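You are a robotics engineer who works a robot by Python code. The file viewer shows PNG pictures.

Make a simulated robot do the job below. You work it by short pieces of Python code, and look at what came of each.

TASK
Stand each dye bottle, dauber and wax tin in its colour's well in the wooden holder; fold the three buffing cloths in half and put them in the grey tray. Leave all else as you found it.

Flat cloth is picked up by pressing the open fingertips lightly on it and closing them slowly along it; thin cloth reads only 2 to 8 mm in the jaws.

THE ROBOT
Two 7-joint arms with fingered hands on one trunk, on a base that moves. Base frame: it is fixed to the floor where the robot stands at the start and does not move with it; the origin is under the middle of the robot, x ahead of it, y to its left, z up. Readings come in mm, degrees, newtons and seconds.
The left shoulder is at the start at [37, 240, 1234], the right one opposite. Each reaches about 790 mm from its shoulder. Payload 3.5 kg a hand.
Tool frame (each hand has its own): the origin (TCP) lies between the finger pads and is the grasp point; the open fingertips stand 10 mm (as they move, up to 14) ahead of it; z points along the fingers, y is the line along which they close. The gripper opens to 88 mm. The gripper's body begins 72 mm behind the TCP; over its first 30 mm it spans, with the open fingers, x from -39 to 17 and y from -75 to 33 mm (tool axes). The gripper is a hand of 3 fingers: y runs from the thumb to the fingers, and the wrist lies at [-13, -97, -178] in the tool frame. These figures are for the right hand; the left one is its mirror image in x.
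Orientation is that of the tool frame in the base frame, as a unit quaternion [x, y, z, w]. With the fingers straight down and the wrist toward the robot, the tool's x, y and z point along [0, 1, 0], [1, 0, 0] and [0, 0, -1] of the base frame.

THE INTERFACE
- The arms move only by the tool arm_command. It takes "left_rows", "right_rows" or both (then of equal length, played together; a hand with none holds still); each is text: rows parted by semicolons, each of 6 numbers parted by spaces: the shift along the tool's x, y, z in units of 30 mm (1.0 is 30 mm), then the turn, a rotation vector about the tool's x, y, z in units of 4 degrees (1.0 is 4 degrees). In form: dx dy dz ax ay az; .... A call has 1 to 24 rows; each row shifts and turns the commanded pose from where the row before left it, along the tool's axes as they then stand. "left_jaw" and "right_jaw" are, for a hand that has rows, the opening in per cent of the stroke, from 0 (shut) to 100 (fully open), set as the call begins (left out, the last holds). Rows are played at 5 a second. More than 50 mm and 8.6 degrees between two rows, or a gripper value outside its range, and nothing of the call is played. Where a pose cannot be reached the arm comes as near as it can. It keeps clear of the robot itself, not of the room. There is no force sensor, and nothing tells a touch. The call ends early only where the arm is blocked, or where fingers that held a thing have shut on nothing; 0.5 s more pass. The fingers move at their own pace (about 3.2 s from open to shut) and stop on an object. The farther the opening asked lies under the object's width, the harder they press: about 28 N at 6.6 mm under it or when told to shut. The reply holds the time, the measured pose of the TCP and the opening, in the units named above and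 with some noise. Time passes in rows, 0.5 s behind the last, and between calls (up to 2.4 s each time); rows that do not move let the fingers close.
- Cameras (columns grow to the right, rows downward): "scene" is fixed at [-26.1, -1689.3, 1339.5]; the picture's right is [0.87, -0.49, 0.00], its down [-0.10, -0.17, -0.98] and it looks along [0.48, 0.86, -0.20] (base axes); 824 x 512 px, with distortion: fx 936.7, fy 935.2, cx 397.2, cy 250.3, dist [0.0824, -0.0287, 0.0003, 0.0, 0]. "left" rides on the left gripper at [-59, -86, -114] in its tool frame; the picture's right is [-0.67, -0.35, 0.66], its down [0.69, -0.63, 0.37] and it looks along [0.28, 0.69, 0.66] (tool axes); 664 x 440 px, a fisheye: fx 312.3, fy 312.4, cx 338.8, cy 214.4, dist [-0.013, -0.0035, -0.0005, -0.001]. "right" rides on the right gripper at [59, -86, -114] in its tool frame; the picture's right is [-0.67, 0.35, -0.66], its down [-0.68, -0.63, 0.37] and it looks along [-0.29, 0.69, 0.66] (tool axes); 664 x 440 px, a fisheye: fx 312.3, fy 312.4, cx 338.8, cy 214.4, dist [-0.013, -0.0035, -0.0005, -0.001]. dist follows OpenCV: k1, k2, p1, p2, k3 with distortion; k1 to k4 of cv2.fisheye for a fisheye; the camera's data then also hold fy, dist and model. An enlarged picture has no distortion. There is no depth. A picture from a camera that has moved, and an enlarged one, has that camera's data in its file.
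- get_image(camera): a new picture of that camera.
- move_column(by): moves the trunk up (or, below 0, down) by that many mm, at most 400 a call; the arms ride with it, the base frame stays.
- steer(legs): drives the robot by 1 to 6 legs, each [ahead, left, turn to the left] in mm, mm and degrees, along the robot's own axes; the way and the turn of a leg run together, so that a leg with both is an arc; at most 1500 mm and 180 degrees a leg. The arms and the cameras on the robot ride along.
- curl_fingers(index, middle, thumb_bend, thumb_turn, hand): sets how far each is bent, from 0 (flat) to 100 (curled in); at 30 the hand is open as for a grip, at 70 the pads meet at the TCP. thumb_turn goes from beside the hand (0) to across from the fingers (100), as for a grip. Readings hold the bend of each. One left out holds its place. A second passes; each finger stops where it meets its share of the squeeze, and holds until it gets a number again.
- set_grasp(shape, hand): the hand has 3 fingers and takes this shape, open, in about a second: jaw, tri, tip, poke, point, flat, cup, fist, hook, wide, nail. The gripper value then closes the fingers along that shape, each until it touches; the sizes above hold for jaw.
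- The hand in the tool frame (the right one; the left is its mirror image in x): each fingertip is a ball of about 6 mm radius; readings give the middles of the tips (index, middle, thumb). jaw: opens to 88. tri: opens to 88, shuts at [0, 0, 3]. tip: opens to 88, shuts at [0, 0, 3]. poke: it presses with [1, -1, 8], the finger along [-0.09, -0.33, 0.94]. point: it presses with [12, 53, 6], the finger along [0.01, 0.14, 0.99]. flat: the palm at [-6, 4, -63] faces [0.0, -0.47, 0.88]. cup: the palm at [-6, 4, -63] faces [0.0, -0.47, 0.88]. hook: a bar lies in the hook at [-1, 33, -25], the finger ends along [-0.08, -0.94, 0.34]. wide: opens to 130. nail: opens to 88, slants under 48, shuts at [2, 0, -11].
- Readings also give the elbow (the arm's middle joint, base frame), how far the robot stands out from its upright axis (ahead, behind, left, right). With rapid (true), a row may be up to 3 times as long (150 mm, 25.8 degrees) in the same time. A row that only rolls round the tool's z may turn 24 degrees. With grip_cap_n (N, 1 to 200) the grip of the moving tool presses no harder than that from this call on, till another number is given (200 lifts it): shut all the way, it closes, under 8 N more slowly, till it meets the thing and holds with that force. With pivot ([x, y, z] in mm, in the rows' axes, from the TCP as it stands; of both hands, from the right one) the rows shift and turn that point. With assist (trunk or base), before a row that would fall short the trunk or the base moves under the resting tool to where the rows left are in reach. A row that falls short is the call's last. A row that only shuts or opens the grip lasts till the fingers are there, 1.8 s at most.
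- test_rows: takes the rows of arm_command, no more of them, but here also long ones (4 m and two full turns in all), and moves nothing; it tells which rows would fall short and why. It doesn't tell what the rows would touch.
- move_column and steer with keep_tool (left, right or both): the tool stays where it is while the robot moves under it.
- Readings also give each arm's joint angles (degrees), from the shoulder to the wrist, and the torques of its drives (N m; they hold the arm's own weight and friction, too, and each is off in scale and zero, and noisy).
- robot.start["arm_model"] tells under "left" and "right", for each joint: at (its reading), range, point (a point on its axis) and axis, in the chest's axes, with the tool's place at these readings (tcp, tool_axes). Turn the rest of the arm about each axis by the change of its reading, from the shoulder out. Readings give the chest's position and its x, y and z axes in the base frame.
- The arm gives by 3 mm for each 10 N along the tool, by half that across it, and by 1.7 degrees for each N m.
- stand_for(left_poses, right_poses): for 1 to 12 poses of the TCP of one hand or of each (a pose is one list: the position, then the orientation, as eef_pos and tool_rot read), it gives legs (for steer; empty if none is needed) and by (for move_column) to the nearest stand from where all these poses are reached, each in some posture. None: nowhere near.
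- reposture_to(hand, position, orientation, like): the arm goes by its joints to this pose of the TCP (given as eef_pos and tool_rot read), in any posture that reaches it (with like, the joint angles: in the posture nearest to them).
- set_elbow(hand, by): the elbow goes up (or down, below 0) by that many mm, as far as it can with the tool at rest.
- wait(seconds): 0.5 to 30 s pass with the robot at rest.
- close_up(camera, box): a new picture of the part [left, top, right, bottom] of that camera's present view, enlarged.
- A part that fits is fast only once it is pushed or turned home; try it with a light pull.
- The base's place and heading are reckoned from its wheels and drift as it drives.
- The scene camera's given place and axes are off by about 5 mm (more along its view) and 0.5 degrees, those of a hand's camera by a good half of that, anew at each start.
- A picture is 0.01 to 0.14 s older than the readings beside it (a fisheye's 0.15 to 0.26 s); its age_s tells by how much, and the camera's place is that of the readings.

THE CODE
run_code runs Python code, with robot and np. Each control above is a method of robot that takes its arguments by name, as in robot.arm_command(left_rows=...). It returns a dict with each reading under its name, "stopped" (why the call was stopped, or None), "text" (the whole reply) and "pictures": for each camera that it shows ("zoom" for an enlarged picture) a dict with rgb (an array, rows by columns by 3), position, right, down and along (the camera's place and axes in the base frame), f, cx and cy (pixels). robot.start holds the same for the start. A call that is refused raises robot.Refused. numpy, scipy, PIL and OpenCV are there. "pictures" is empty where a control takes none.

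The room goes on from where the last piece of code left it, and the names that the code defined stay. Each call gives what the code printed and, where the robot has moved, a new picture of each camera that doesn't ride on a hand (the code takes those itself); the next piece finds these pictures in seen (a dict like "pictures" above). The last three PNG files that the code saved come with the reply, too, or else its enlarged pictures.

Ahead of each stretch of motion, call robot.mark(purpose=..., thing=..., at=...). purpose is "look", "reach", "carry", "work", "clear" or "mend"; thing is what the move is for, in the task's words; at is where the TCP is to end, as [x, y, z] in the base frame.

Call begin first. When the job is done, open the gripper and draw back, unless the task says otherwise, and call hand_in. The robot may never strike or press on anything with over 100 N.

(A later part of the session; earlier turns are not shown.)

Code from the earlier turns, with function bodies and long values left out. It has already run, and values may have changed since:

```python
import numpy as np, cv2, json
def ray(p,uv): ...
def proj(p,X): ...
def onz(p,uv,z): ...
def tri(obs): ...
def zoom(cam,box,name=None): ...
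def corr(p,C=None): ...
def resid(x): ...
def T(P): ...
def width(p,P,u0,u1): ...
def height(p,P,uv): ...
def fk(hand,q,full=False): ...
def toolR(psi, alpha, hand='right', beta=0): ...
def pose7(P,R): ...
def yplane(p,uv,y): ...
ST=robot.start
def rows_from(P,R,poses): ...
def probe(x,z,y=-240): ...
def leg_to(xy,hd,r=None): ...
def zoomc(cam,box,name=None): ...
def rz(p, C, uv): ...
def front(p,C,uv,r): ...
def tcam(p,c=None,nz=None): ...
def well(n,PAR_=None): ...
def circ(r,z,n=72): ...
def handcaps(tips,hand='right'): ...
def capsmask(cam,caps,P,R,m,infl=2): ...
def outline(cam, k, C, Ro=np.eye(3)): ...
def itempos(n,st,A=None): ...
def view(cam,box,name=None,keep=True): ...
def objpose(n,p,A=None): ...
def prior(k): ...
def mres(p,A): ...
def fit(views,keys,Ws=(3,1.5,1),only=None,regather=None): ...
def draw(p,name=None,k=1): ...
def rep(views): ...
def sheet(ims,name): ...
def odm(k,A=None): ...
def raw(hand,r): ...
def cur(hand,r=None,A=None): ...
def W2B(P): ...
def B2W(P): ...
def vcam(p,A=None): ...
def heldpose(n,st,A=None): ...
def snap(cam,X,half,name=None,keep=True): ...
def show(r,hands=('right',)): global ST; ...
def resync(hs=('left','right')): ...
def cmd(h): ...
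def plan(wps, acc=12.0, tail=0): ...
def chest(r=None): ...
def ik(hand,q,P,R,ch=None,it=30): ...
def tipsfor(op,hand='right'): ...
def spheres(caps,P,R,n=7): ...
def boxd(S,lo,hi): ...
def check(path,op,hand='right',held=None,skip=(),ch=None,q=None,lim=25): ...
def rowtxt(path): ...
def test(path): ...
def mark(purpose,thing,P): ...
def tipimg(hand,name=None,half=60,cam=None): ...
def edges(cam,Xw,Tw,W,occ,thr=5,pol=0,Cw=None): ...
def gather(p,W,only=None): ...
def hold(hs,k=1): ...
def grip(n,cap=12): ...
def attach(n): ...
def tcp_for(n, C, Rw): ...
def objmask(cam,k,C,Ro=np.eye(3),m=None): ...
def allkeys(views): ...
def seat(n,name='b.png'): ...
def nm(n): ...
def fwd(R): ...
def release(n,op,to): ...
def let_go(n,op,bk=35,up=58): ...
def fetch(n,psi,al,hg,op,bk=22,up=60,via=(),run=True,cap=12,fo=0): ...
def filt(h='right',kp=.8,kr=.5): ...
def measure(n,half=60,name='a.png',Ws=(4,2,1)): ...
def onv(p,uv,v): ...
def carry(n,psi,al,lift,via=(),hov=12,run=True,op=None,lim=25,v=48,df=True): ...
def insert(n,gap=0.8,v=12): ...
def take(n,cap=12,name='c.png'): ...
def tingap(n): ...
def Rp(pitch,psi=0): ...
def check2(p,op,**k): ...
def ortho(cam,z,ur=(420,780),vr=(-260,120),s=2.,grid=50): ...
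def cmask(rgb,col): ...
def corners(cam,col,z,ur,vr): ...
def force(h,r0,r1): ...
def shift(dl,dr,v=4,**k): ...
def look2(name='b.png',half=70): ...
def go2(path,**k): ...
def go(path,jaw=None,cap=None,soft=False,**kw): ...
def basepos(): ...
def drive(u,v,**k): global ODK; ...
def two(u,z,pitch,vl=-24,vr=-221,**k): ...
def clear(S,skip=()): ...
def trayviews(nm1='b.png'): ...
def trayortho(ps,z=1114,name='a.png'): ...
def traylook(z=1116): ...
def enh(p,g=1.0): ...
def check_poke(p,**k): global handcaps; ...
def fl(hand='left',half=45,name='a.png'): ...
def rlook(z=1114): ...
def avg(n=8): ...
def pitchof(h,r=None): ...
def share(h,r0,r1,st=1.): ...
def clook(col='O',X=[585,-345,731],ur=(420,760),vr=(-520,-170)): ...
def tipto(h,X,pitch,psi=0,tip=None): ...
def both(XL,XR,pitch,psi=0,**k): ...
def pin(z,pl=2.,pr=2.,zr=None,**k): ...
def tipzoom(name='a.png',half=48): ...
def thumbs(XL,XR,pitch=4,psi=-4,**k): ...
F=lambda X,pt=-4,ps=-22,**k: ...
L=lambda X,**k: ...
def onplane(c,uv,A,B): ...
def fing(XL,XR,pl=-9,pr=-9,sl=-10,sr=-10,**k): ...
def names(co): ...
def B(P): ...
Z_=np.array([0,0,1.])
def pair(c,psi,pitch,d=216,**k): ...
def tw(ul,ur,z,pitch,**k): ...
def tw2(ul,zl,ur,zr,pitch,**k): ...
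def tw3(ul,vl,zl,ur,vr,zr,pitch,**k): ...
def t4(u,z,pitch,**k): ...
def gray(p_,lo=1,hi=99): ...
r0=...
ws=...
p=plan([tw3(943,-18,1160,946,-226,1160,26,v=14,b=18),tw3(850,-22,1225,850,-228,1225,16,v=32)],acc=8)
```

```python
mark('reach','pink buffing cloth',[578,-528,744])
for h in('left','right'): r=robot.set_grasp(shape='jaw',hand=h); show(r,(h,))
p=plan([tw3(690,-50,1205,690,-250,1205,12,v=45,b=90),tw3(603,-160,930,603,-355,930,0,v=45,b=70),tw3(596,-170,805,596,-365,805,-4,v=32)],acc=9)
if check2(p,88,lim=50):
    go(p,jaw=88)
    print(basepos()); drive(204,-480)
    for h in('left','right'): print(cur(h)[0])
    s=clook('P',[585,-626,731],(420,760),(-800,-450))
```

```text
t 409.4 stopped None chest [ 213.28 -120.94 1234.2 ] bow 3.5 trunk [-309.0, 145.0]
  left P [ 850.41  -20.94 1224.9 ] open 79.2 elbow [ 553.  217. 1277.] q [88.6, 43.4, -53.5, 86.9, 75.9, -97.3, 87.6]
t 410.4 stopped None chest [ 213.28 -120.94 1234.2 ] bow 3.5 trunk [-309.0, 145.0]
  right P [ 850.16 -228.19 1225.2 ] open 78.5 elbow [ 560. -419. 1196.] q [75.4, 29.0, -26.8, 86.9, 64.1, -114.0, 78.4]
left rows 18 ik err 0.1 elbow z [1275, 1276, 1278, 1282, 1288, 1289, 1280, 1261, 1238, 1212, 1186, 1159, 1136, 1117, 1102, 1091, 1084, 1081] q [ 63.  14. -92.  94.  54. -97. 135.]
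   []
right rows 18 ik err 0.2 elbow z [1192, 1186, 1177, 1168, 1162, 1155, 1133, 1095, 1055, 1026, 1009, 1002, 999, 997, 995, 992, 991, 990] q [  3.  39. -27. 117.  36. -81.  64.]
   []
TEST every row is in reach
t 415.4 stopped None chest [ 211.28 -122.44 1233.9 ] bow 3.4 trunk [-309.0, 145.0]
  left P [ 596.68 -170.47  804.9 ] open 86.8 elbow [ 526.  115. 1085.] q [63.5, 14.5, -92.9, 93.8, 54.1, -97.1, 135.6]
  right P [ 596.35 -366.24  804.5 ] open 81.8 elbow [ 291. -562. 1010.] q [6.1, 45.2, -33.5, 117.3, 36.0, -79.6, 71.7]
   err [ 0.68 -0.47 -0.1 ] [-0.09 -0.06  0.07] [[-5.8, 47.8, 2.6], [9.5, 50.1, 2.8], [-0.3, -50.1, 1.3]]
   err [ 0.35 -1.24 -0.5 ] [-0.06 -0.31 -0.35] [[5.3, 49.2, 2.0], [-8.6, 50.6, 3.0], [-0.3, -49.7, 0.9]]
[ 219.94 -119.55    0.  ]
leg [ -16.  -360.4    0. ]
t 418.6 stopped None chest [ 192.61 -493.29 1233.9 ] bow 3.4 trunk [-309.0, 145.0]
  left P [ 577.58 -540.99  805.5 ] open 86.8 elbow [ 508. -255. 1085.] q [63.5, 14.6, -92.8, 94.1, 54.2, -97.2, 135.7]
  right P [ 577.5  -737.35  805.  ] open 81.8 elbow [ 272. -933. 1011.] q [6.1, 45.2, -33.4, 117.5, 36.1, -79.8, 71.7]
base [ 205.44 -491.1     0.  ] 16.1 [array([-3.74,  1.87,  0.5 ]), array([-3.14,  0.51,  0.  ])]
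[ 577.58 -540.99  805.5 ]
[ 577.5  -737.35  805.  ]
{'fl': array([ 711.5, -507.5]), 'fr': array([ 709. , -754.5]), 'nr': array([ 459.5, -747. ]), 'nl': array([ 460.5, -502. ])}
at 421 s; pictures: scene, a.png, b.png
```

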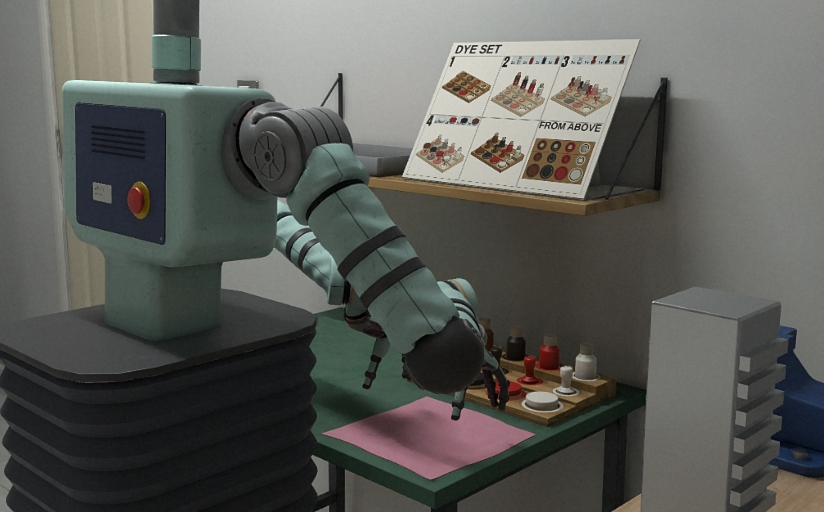

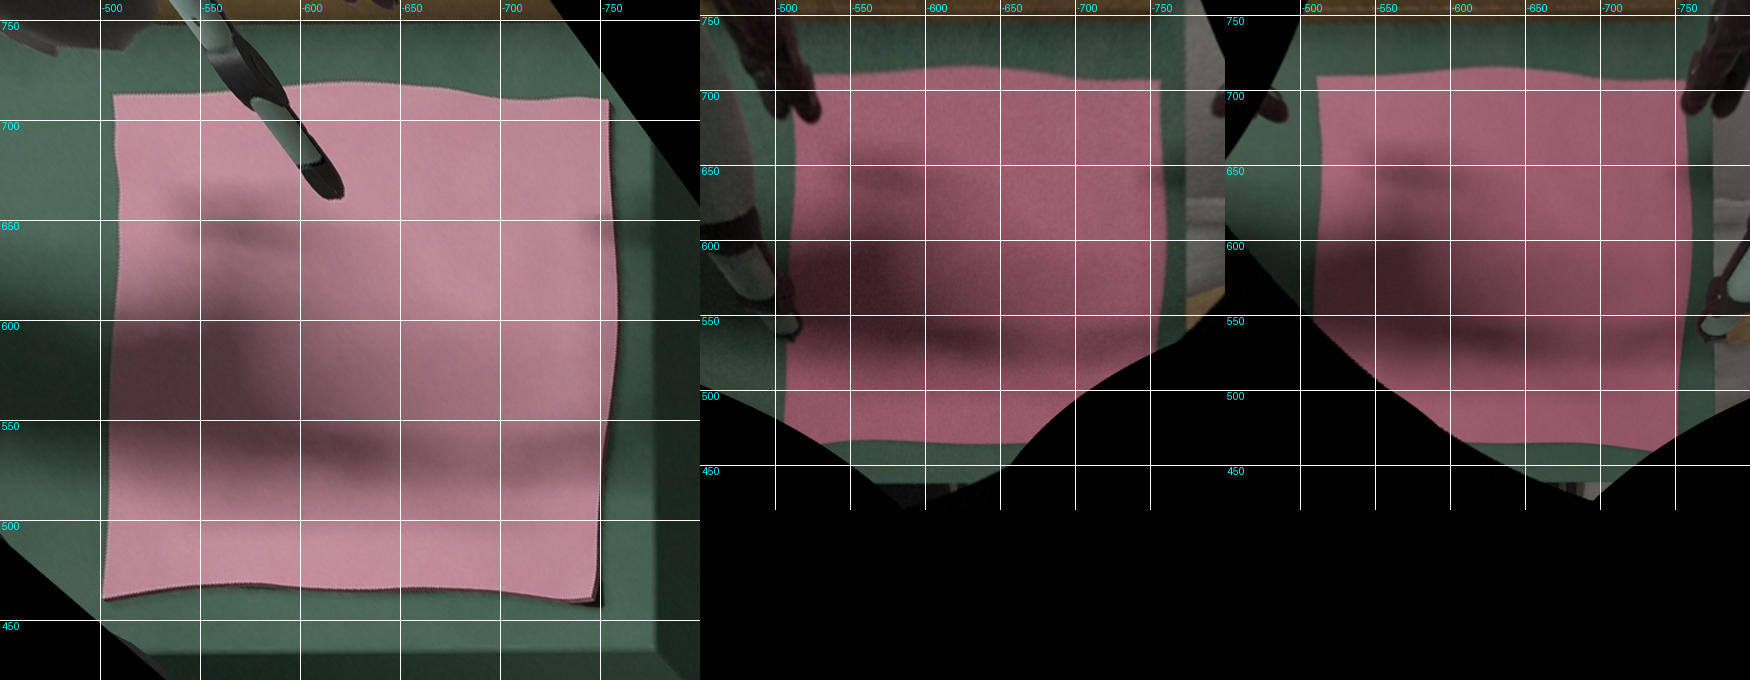

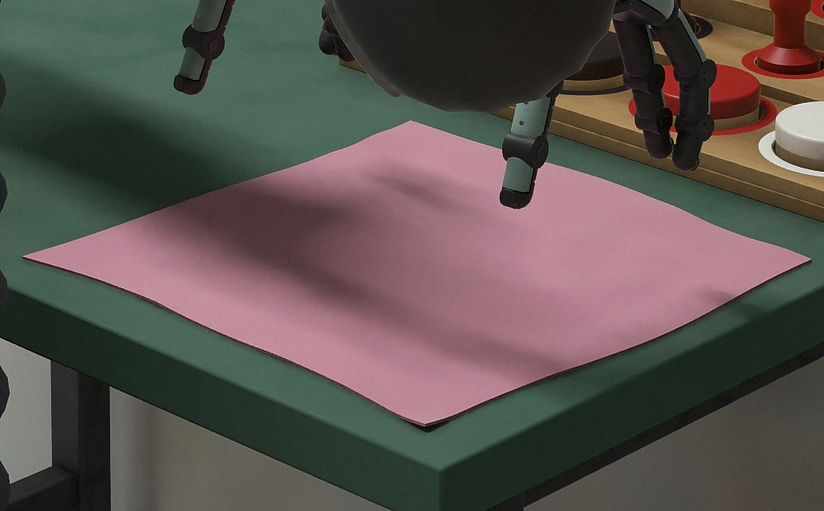

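```python
e=np.array([1,-.02,0]); AL=np.array([625.5,-529,735.9]); AR=np.array([622.5,-743.5,735.9])
p=plan([fing(AL+[0,0,10],AR+[0,0,10],-5,-5,-1,-1,v=20,b=4),fing(AL,AR,-5,-5,-1,-1,v=4,ve=1.0),fing(AL-27*e,AR-27*e,-5,-5,-1,-1,v=6)],acc=6)
if check2(p,86,lim=30):
    mark('work','pink buffing cloth',p['left'][-1][0]); r1=go(p,soft=True)
    for h in('left','right'): print(h,cur(h)[0]+cur(h)[1]@np.array(ST[h+'_fingertips'][1]))
    s=clook('P',[585,-626,731],(420,760),(-800,-450))
```

```text
left rows 12 ik err 0.3 elbow z [1083, 1079, 1072, 1067, 1064, 1062, 1061, 1060, 1058, 1057, 1055, 1053] q [ 57.  11. -98.  87.  46. -90. 135.]
   ['hand-table -2 @7']
right rows 12 ik err 0.3 elbow z [1007, 1004, 999, 996, 994, 993, 993, 993, 993, 993, 994, 994] q [  2.  42. -38. 110.  25. -70.  71.]
   ['hand-table -1 @7']
TEST every row is in reach
t 426.1 stopped None chest [ 192.26 -491.62 1234.4 ] bow 3.4 trunk [-309.0, 145.0]
  left P [ 549.3  -536.16  744.  ] open 87.1 elbow [ 484. -261. 1052.] q [56.9, 11.2, -97.8, 87.3, 45.2, -90.9, 135.2]
  right P [ 546.91 -731.85  744.3 ] open 81.8 elbow [ 245. -917.  995.] q [1.1, 41.3, -37.0, 110.7, 24.9, -70.4, 70.6]
   err [0.4  0.74 0.76] [ 0.11 -0.44  0.  ] [[-5.8, 47.8, 2.6], [9.9, 52.5, 2.4], [-0.3, -50.1, 1.3]]
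   err [0.94 0.65 0.44] [-0.19 -0.23 -0.08] [[5.3, 49.2, 2.0], [-8.6, 50.6, 3.0], [0.7, -51.0, 1.8]]
left [ 601.61 -527.16  737.45]
right [ 596.92 -741.41  737.13]
{'fl': array([ 695., -552.]), 'fr': array([ 700.5, -749.5]), 'nr': array([ 459. , -747.5]), 'nl': array([ 459. , -502.5])}
at 428 s; pictures: scene, a.png, b.png
```

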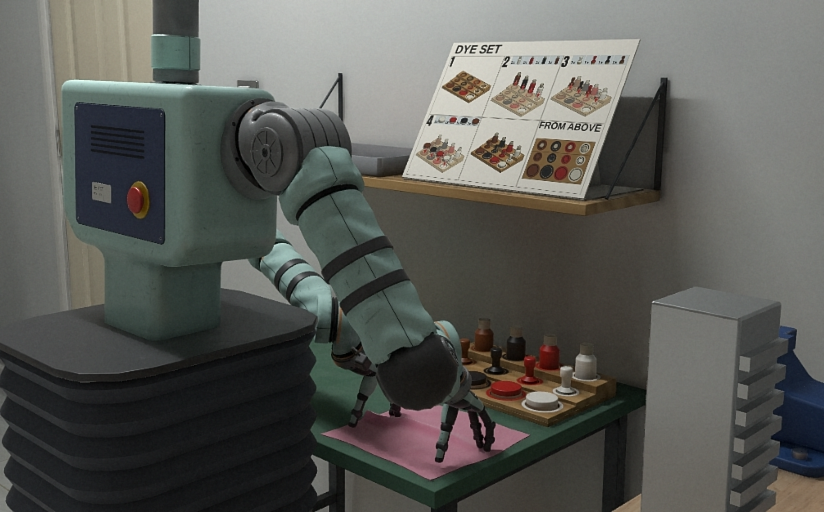

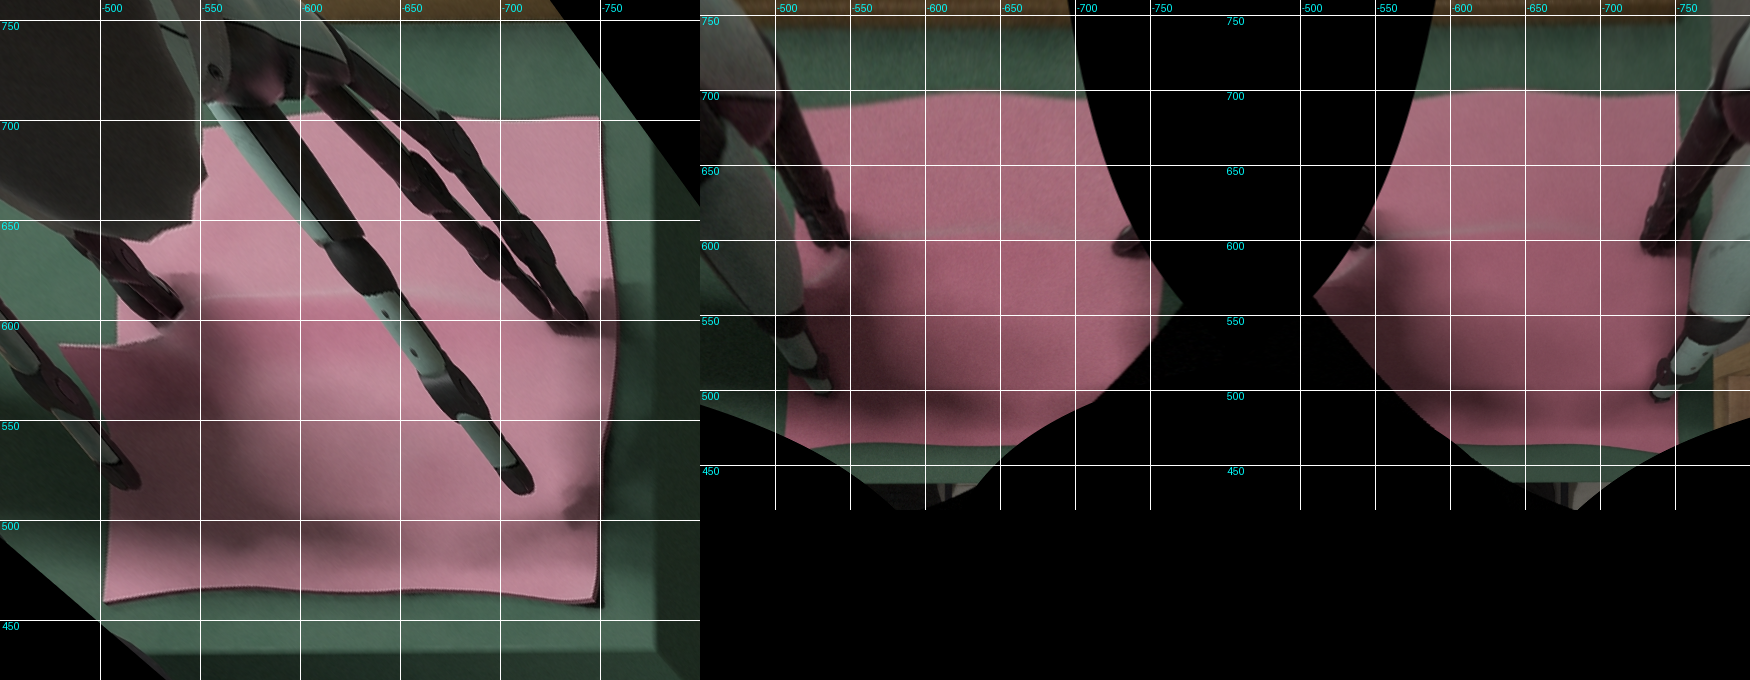

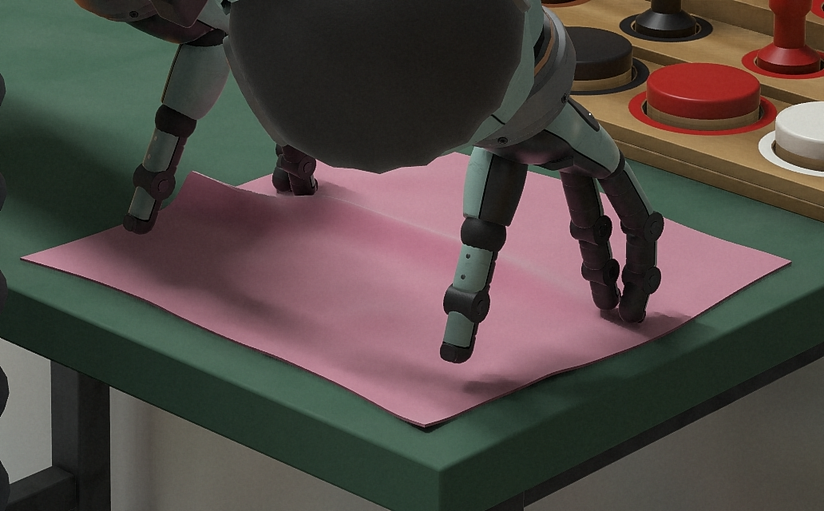

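```python
XL=np.array([600.,-528.,735.9]); XR=np.array([596.5,-742.5,735.9]); AL=XL+[19,0,-.4]; AR=XR+[33,-.5,-1.0]
way=[(XL+4*Z_,XR+4*Z_),(XL+9*Z_,XR+9*Z_),((XL+AL)/2+10*Z_,XR+(AR-XR)*.3+10*Z_),(AL+8*Z_,XR+(AR-XR)*.6+10*Z_),(AL+3*Z_,XR+(AR-XR)*.85+10*Z_),(AL,AR+10*Z_),(AL+2*e,AR+9*Z_),(AL+9*e,AR+7*Z_),(AL+17*e,AR+4*Z_),(AL+23*e,AR+1.5*Z_),(AL+25*e,AR),(AL+25*e,AR)]
BL=AL+25*e
way+=[(BL-d*e*30/28,AR-d*e) for d in(3,9,15,21,26,28)]
ws=[fing(a_,b_,-5,-4,-1,-1) for a_,b_ in way]; p={h:[w_[h] for w_ in ws] for h in('left','right')}
if check2(p,86,lim=30):
    mark('mend','pink buffing cloth',p['left'][-1][0]); r1=go(p,soft=True)
    for h in('left','right'): print(h,cur(h)[0]+cur(h)[1]@np.array(ST[h+'_fingertips'][1]))
    s=clook('P',[585,-626,731],(420,760),(-800,-450))
```

```text
left rows 18 ik err 0.3 elbow z [1054, 1055, 1059, 1061, 1059, 1057, 1058, 1060, 1062, 1064, 1064, 1064, 1063, 1062, 1060, 1058, 1057, 1056] q [ 58.  11. -97.  84.  45. -87. 132.]
   ['hand-table -2 @6']
right rows 18 ik err 0.2 elbow z [994, 995, 994, 994, 993, 993, 993, 993, 992, 991, 991, 991, 991, 991, 992, 992, 992, 992] q [  2.  41. -37. 109.  24. -69.  70.]
   ['hand-table -2 @11']
TEST every row is in reach
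t 434.8 stopped None chest [ 192.44 -491.36 1234.5 ] bow 3.4 trunk [-309.0, 145.0]
  left P [ 566.2  -535.37  743.8 ] open 82.2 elbow [ 488. -264. 1058.] q [58.3, 11.2, -97.6, 84.7, 45.6, -87.7, 132.8]
  right P [ 553.36 -730.81  743.5 ] open 81.8 elbow [ 248. -916.  994.] q [1.8, 41.1, -37.4, 109.7, 23.8, -69.3, 70.8]
   err [1.8  0.97 0.96] [ 0.11 -0.44  0.  ] [[-5.8, 47.8, 2.6], [9.2, 50.6, 3.2], [-0.3, -50.1, 1.3]]
   err [1.51 1.16 1.51] [-0.15 -0.22 -0.08] [[5.3, 49.2, 2.0], [-8.6, 50.6, 3.0], [0.7, -51.0, 1.8]]
left [ 616.54 -527.03  736.6 ]
right [ 603.48 -740.38  737.19]
{'fl': array([ 693.5, -552.5]), 'fr': array([ 683., -755.]), 'nr': array([ 458., -746.]), 'nl': array([ 459.5, -501. ])}
at 435 s; pictures: scene, a.png, b.png
```

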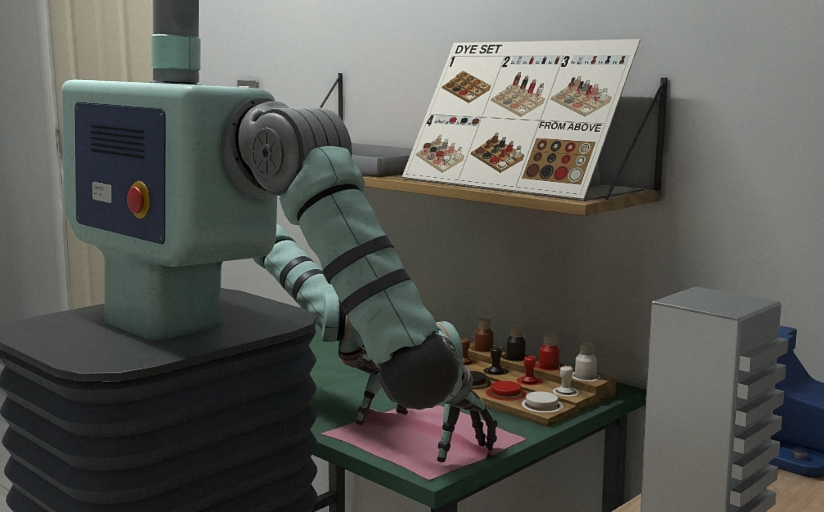

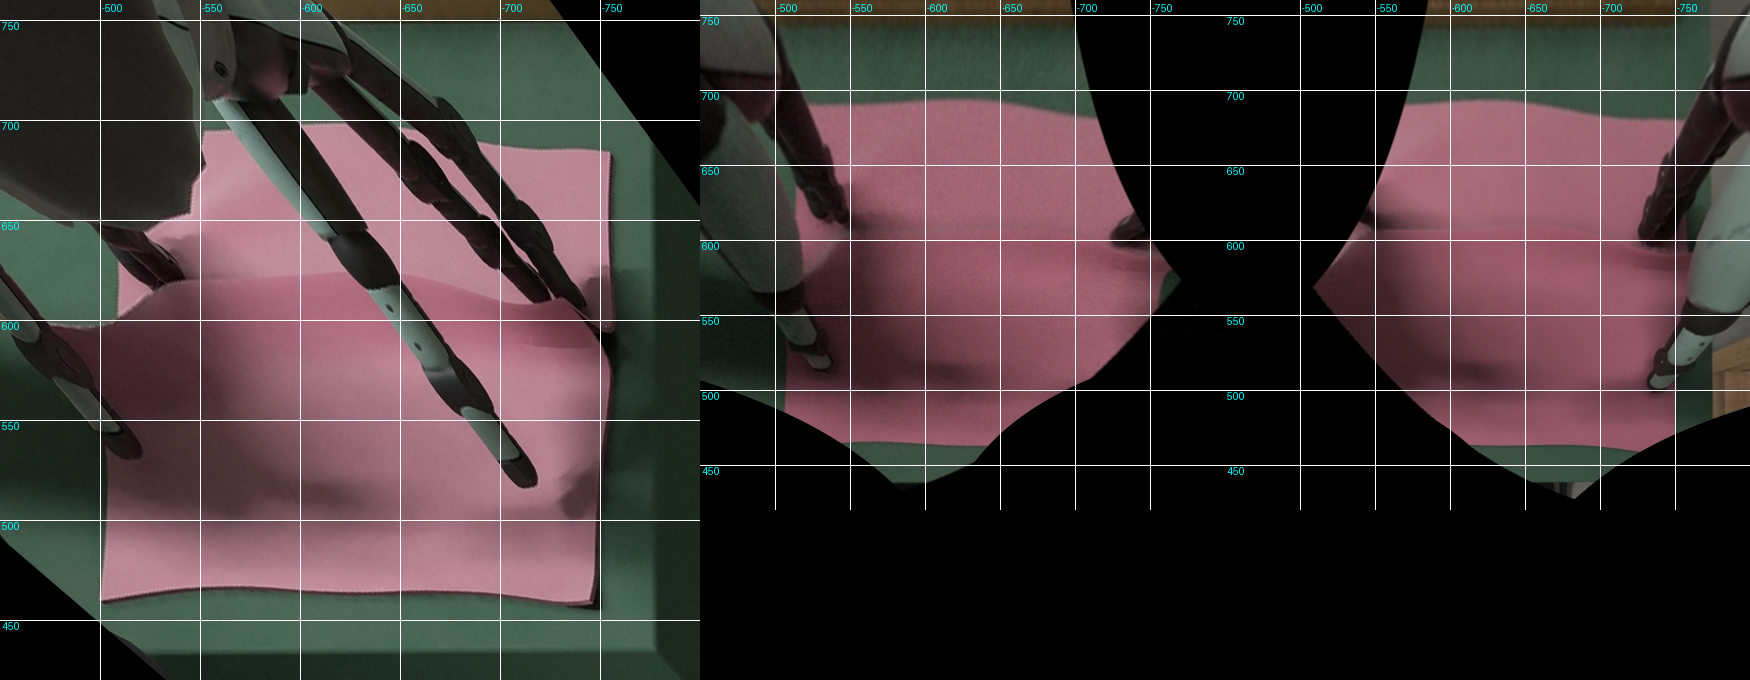

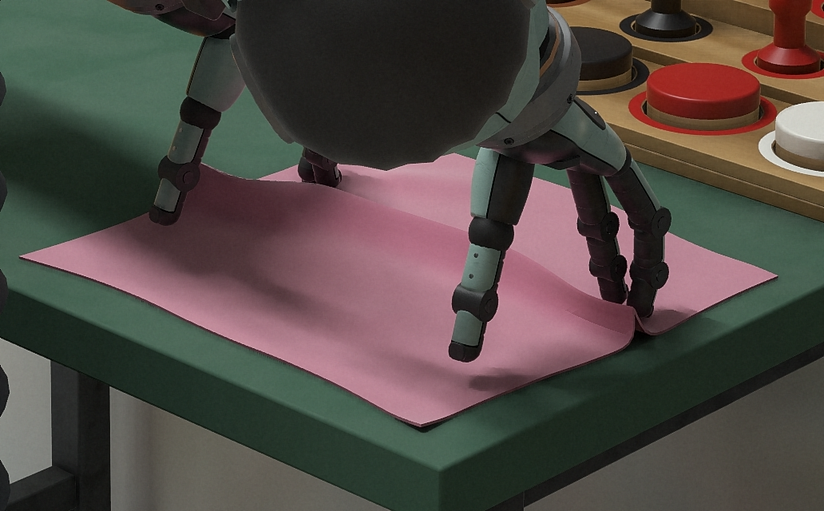

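```python
e1=snap('scene',[585,-530,738],60,keep=False); e2=snap('scene',[588,-745,738],50,keep=False); sheet([enh(e1),enh(e2)],'a.png')
f1=snap('left',[585,-535,735],55,keep=False); f2=snap('right',[588,-740,735],55,keep=False); sheet([enh(f1),enh(f2)],'b.png')
g1=snap('right',[585,-535,735],55,keep=False); g2=snap('left',[588,-740,735],55,keep=False); sheet([enh(g1),enh(g2)],'c.png')
```

```text
at 435 s; pictures: a.png, b.png, c.png
```

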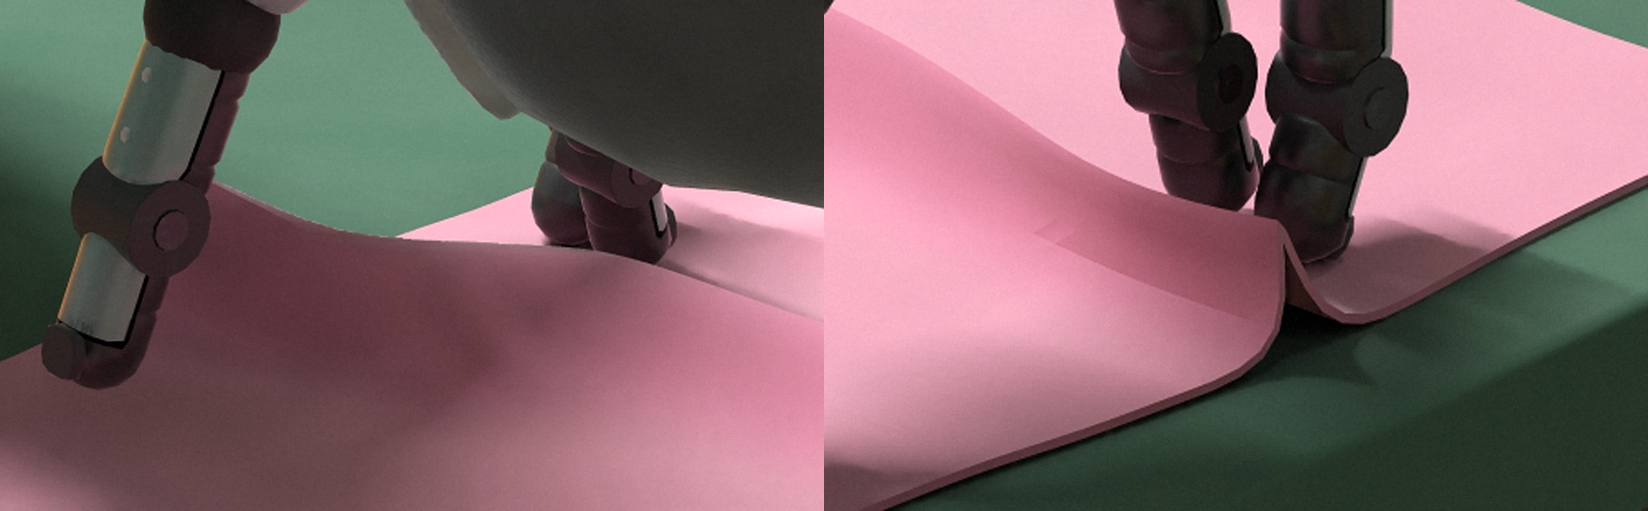

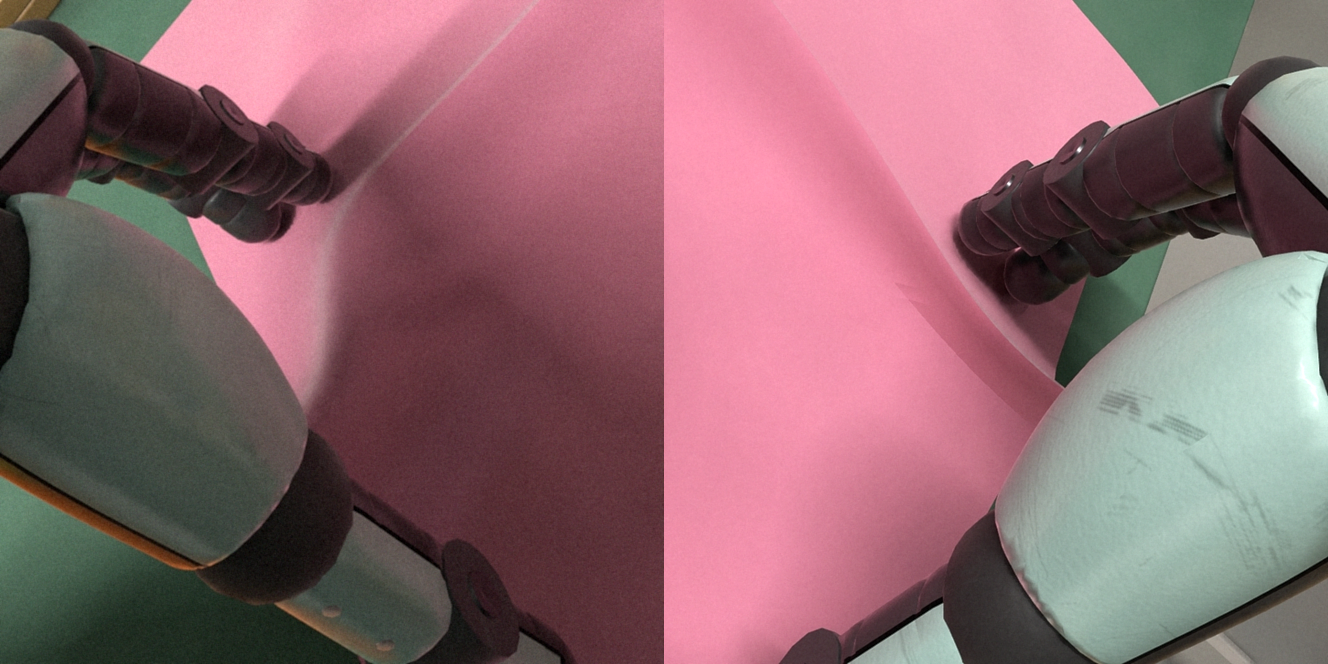

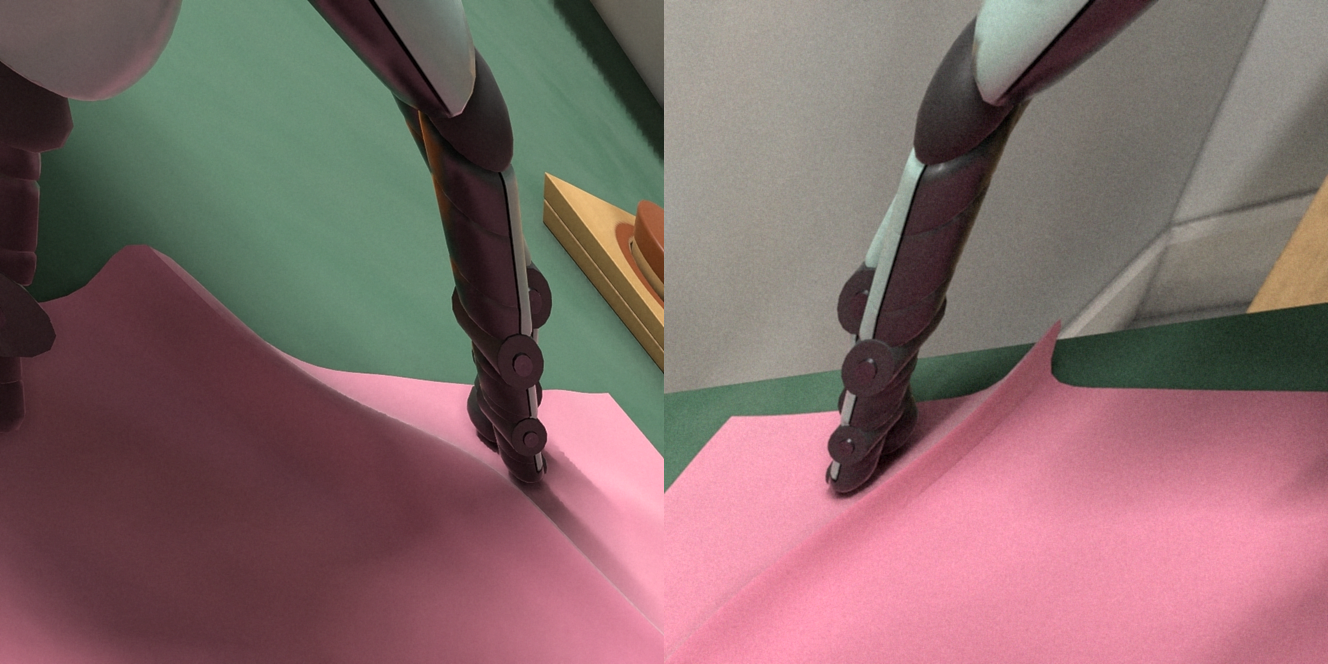

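```python
P_,R_=cmd('left')
p=plan([dict(left=(P_-15*e,R_),v=6)],acc=4)
mark('work','pink buffing cloth',p['left'][-1][0]); r1=go(p,soft=True)
for h in('left','right'): print(h,cur(h)[0]+cur(h)[1]@np.array(ST[h+'_fingertips'][1]))
s=clook('P',[585,-626,731],(420,760),(-800,-450))
e1=snap('scene',[578,-530,738],55,keep=False); f1=snap('left',[578,-535,735],50,keep=False); g1=snap('right',[578,-535,735],50,keep=False); enh(e1).save('b.png'); sheet([enh(f1),enh(g1)],'c.png')
```

```text
t 435.8 stopped None chest [ 192.18 -491.18 1234.5 ] bow 3.4 trunk [-309.0, 145.0]
  left P [ 550.75 -535.12  744.2 ] open 86.8 elbow [ 484. -260. 1052.] q [56.9, 11.4, -97.8, 87.3, 45.1, -90.8, 135.0]
   err [1.35 0.91 1.36] [ 0.11 -0.44  0.  ] [[-5.8, 47.8, 2.6], [9.1, 49.4, 2.9], [-0.3, -50.1, 1.3]]
left [ 599.91 -526.87  737.4 ]
right [ 603.34 -740.59  737.28]
{'fl': array([ 607.5, -458.5]), 'fr': array([ 683.5, -750.5]), 'nr': array([ 458., -746.]), 'nl': array([ 459.5, -501. ])}
at 436 s; pictures: scene, a.png, b.png, c.png
```

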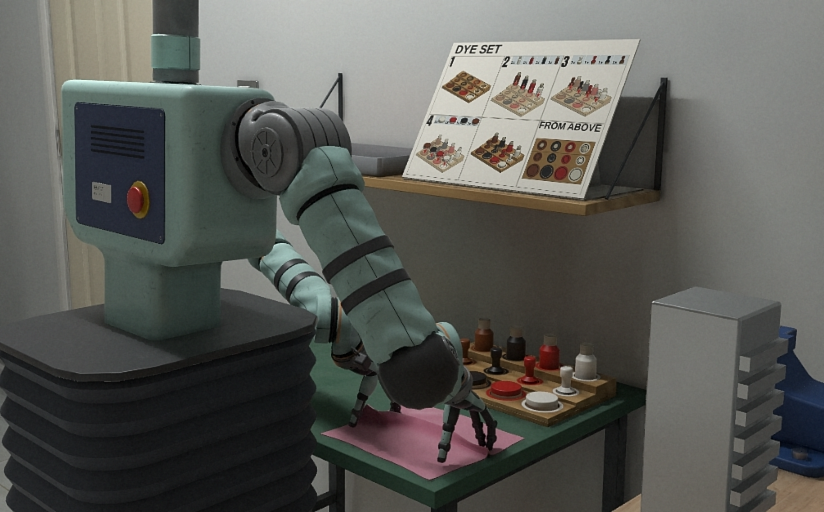

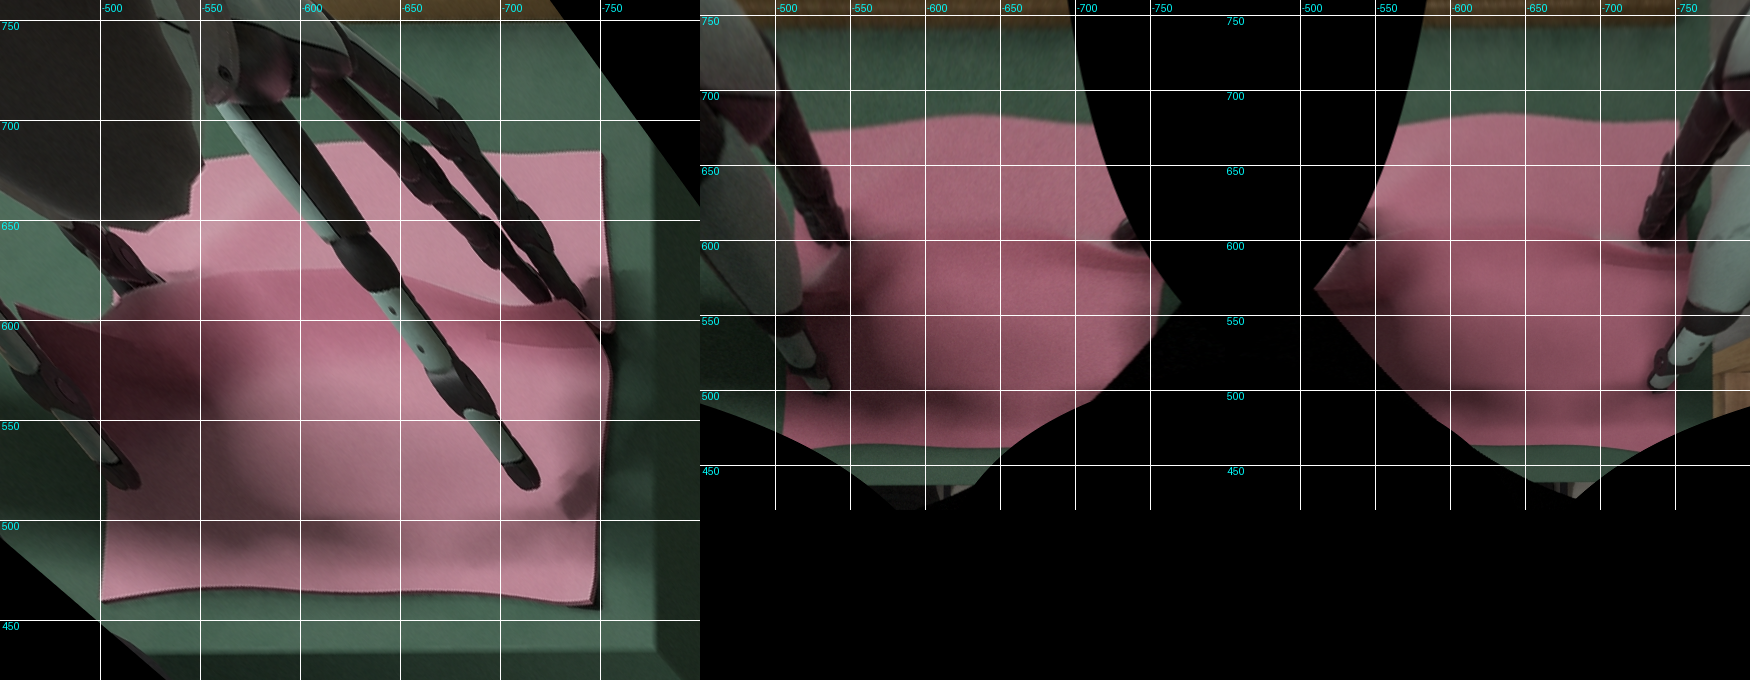

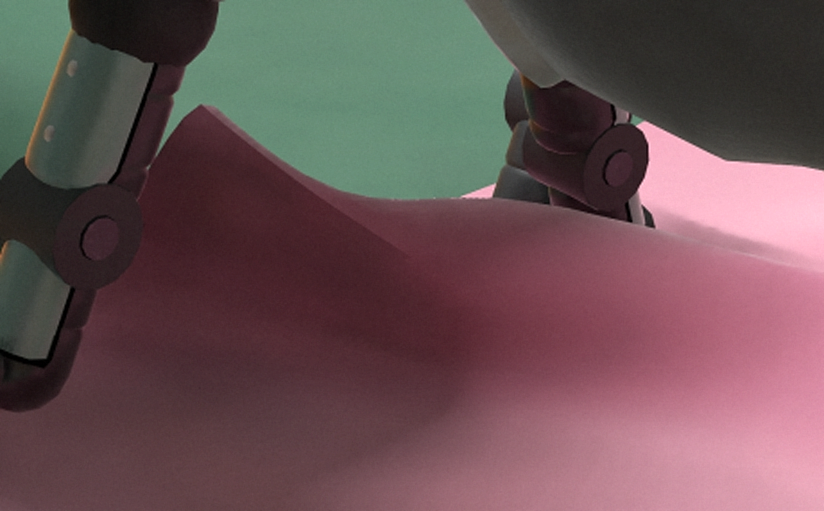

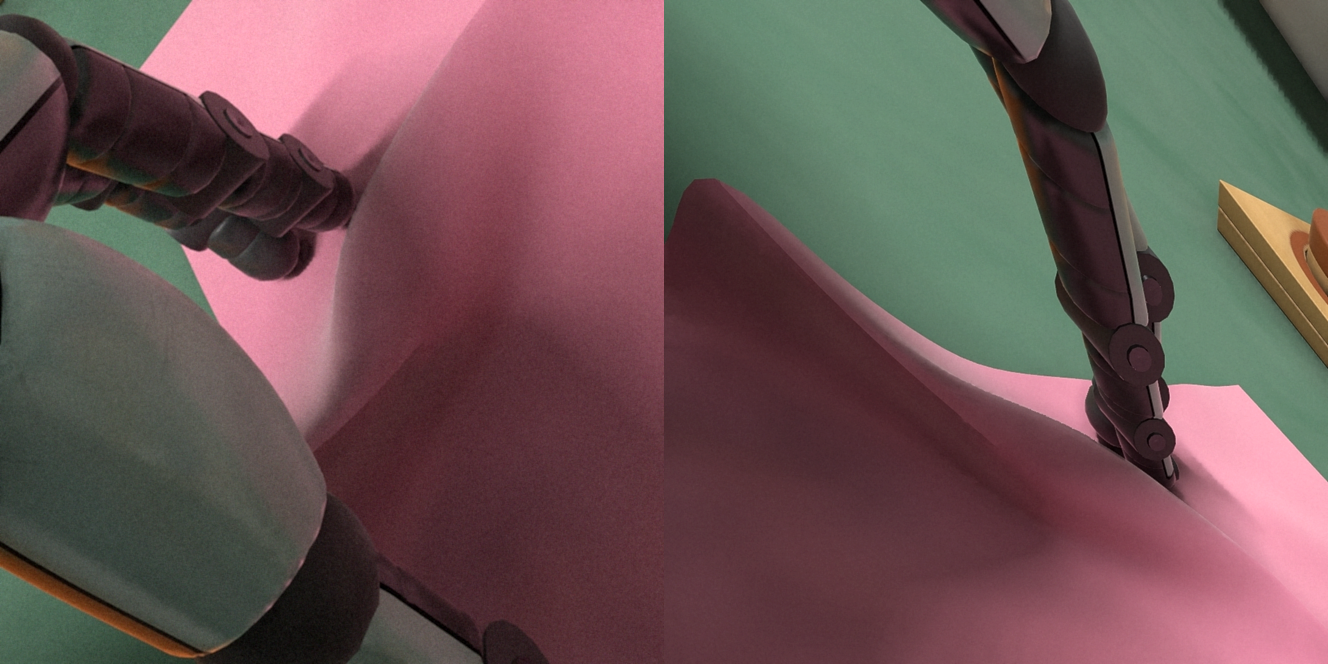

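```python
for h in('left','right'): filt(h,.5,.5)
GL=np.array([572.5,-540,745.5]); GR=np.array([586,-746.5,745.5]); tgt={'left':(GL,52),'right':(GR,32)}
p={}
for h in('left','right'):
    P0,R0=cmd(h); G,op=tgt[h]; nrow=(84-op)/5.4; rows=[]
    for i in range(1,12):
        f=min(1,i/nrow); zf=min(1,i/2); Pn=P0+(G-P0)*f; pit=-5+6*f
        Pn[2]=742.2+3.3*zf+max(0,-pit)*np.pi/180*(48-27*f)
        rows.append((Pn,Rp(pit,-1)))
    p[h]=rows
if check2(p,50,lim=30):
    mark('reach','pink buffing cloth',GL); r0=go(p,jaw={'left':52,'right':32},soft=True)
    clook('P',[585,-626,731],(420,760),(-800,-450))
    e1=snap('scene',GL+[0,0,-3],55,keep=False); e2=snap('scene',GR+[0,0,-5],50,keep=False); sheet([enh(e1),enh(e2)],'b.png')
    sheet([tipimg('left',half=45),tipimg('right',half=45)],'c.png')
```

```text
left rows 11 ik err 0.1 elbow z [1053, 1053, 1053, 1052, 1052, 1052, 1052, 1052, 1052, 1052, 1052] q [ 57.  10. -99.  84.  40. -90. 136.]
   ['hand-table 2 @1']
right rows 11 ik err 0.2 elbow z [995, 996, 996, 996, 996, 996, 996, 996, 996, 996, 996] q [  4.  42. -37. 105.  20. -62.  69.]
   ['hand-table 1 @1']
TEST every row is in reach
t 438.1 stopped None chest [ 192.52 -491.8  1233.8 ] bow 3.4 trunk [-309.0, 145.0]
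  left P [ 572.56 -539.62  745.  ] open 52.5 elbow [ 485. -268. 1053.] q [57.8, 10.1, -99.2, 84.5, 40.5, -90.3, 137.2]
  right P [ 585.64 -745.87  745.6 ] open 31.4 elbow [ 259. -919.  997.] q [3.7, 41.7, -36.2, 105.9, 20.6, -62.3, 68.8]
   err [ 0.06  0.38 -0.5 ] [-0.04  0.11 -0.02] [[-5.3, 32.5, 3.9], [9.1, 32.3, 3.1], [0.1, -33.0, 1.8]]
   err [-0.36  0.63  0.1 ] [0.06 0.17 0.08] [[4.5, 21.7, 3.8], [-9.1, 22.0, 3.6], [-0.5, -22.8, 3.1]]
{'fl': array([ 627., -457.]), 'fr': array([ 682.5, -750. ]), 'nr': array([ 458. , -745.5]), 'nl': array([ 463., -500.])}
at 438 s; pictures: scene, a.png, b.png, c.png
```

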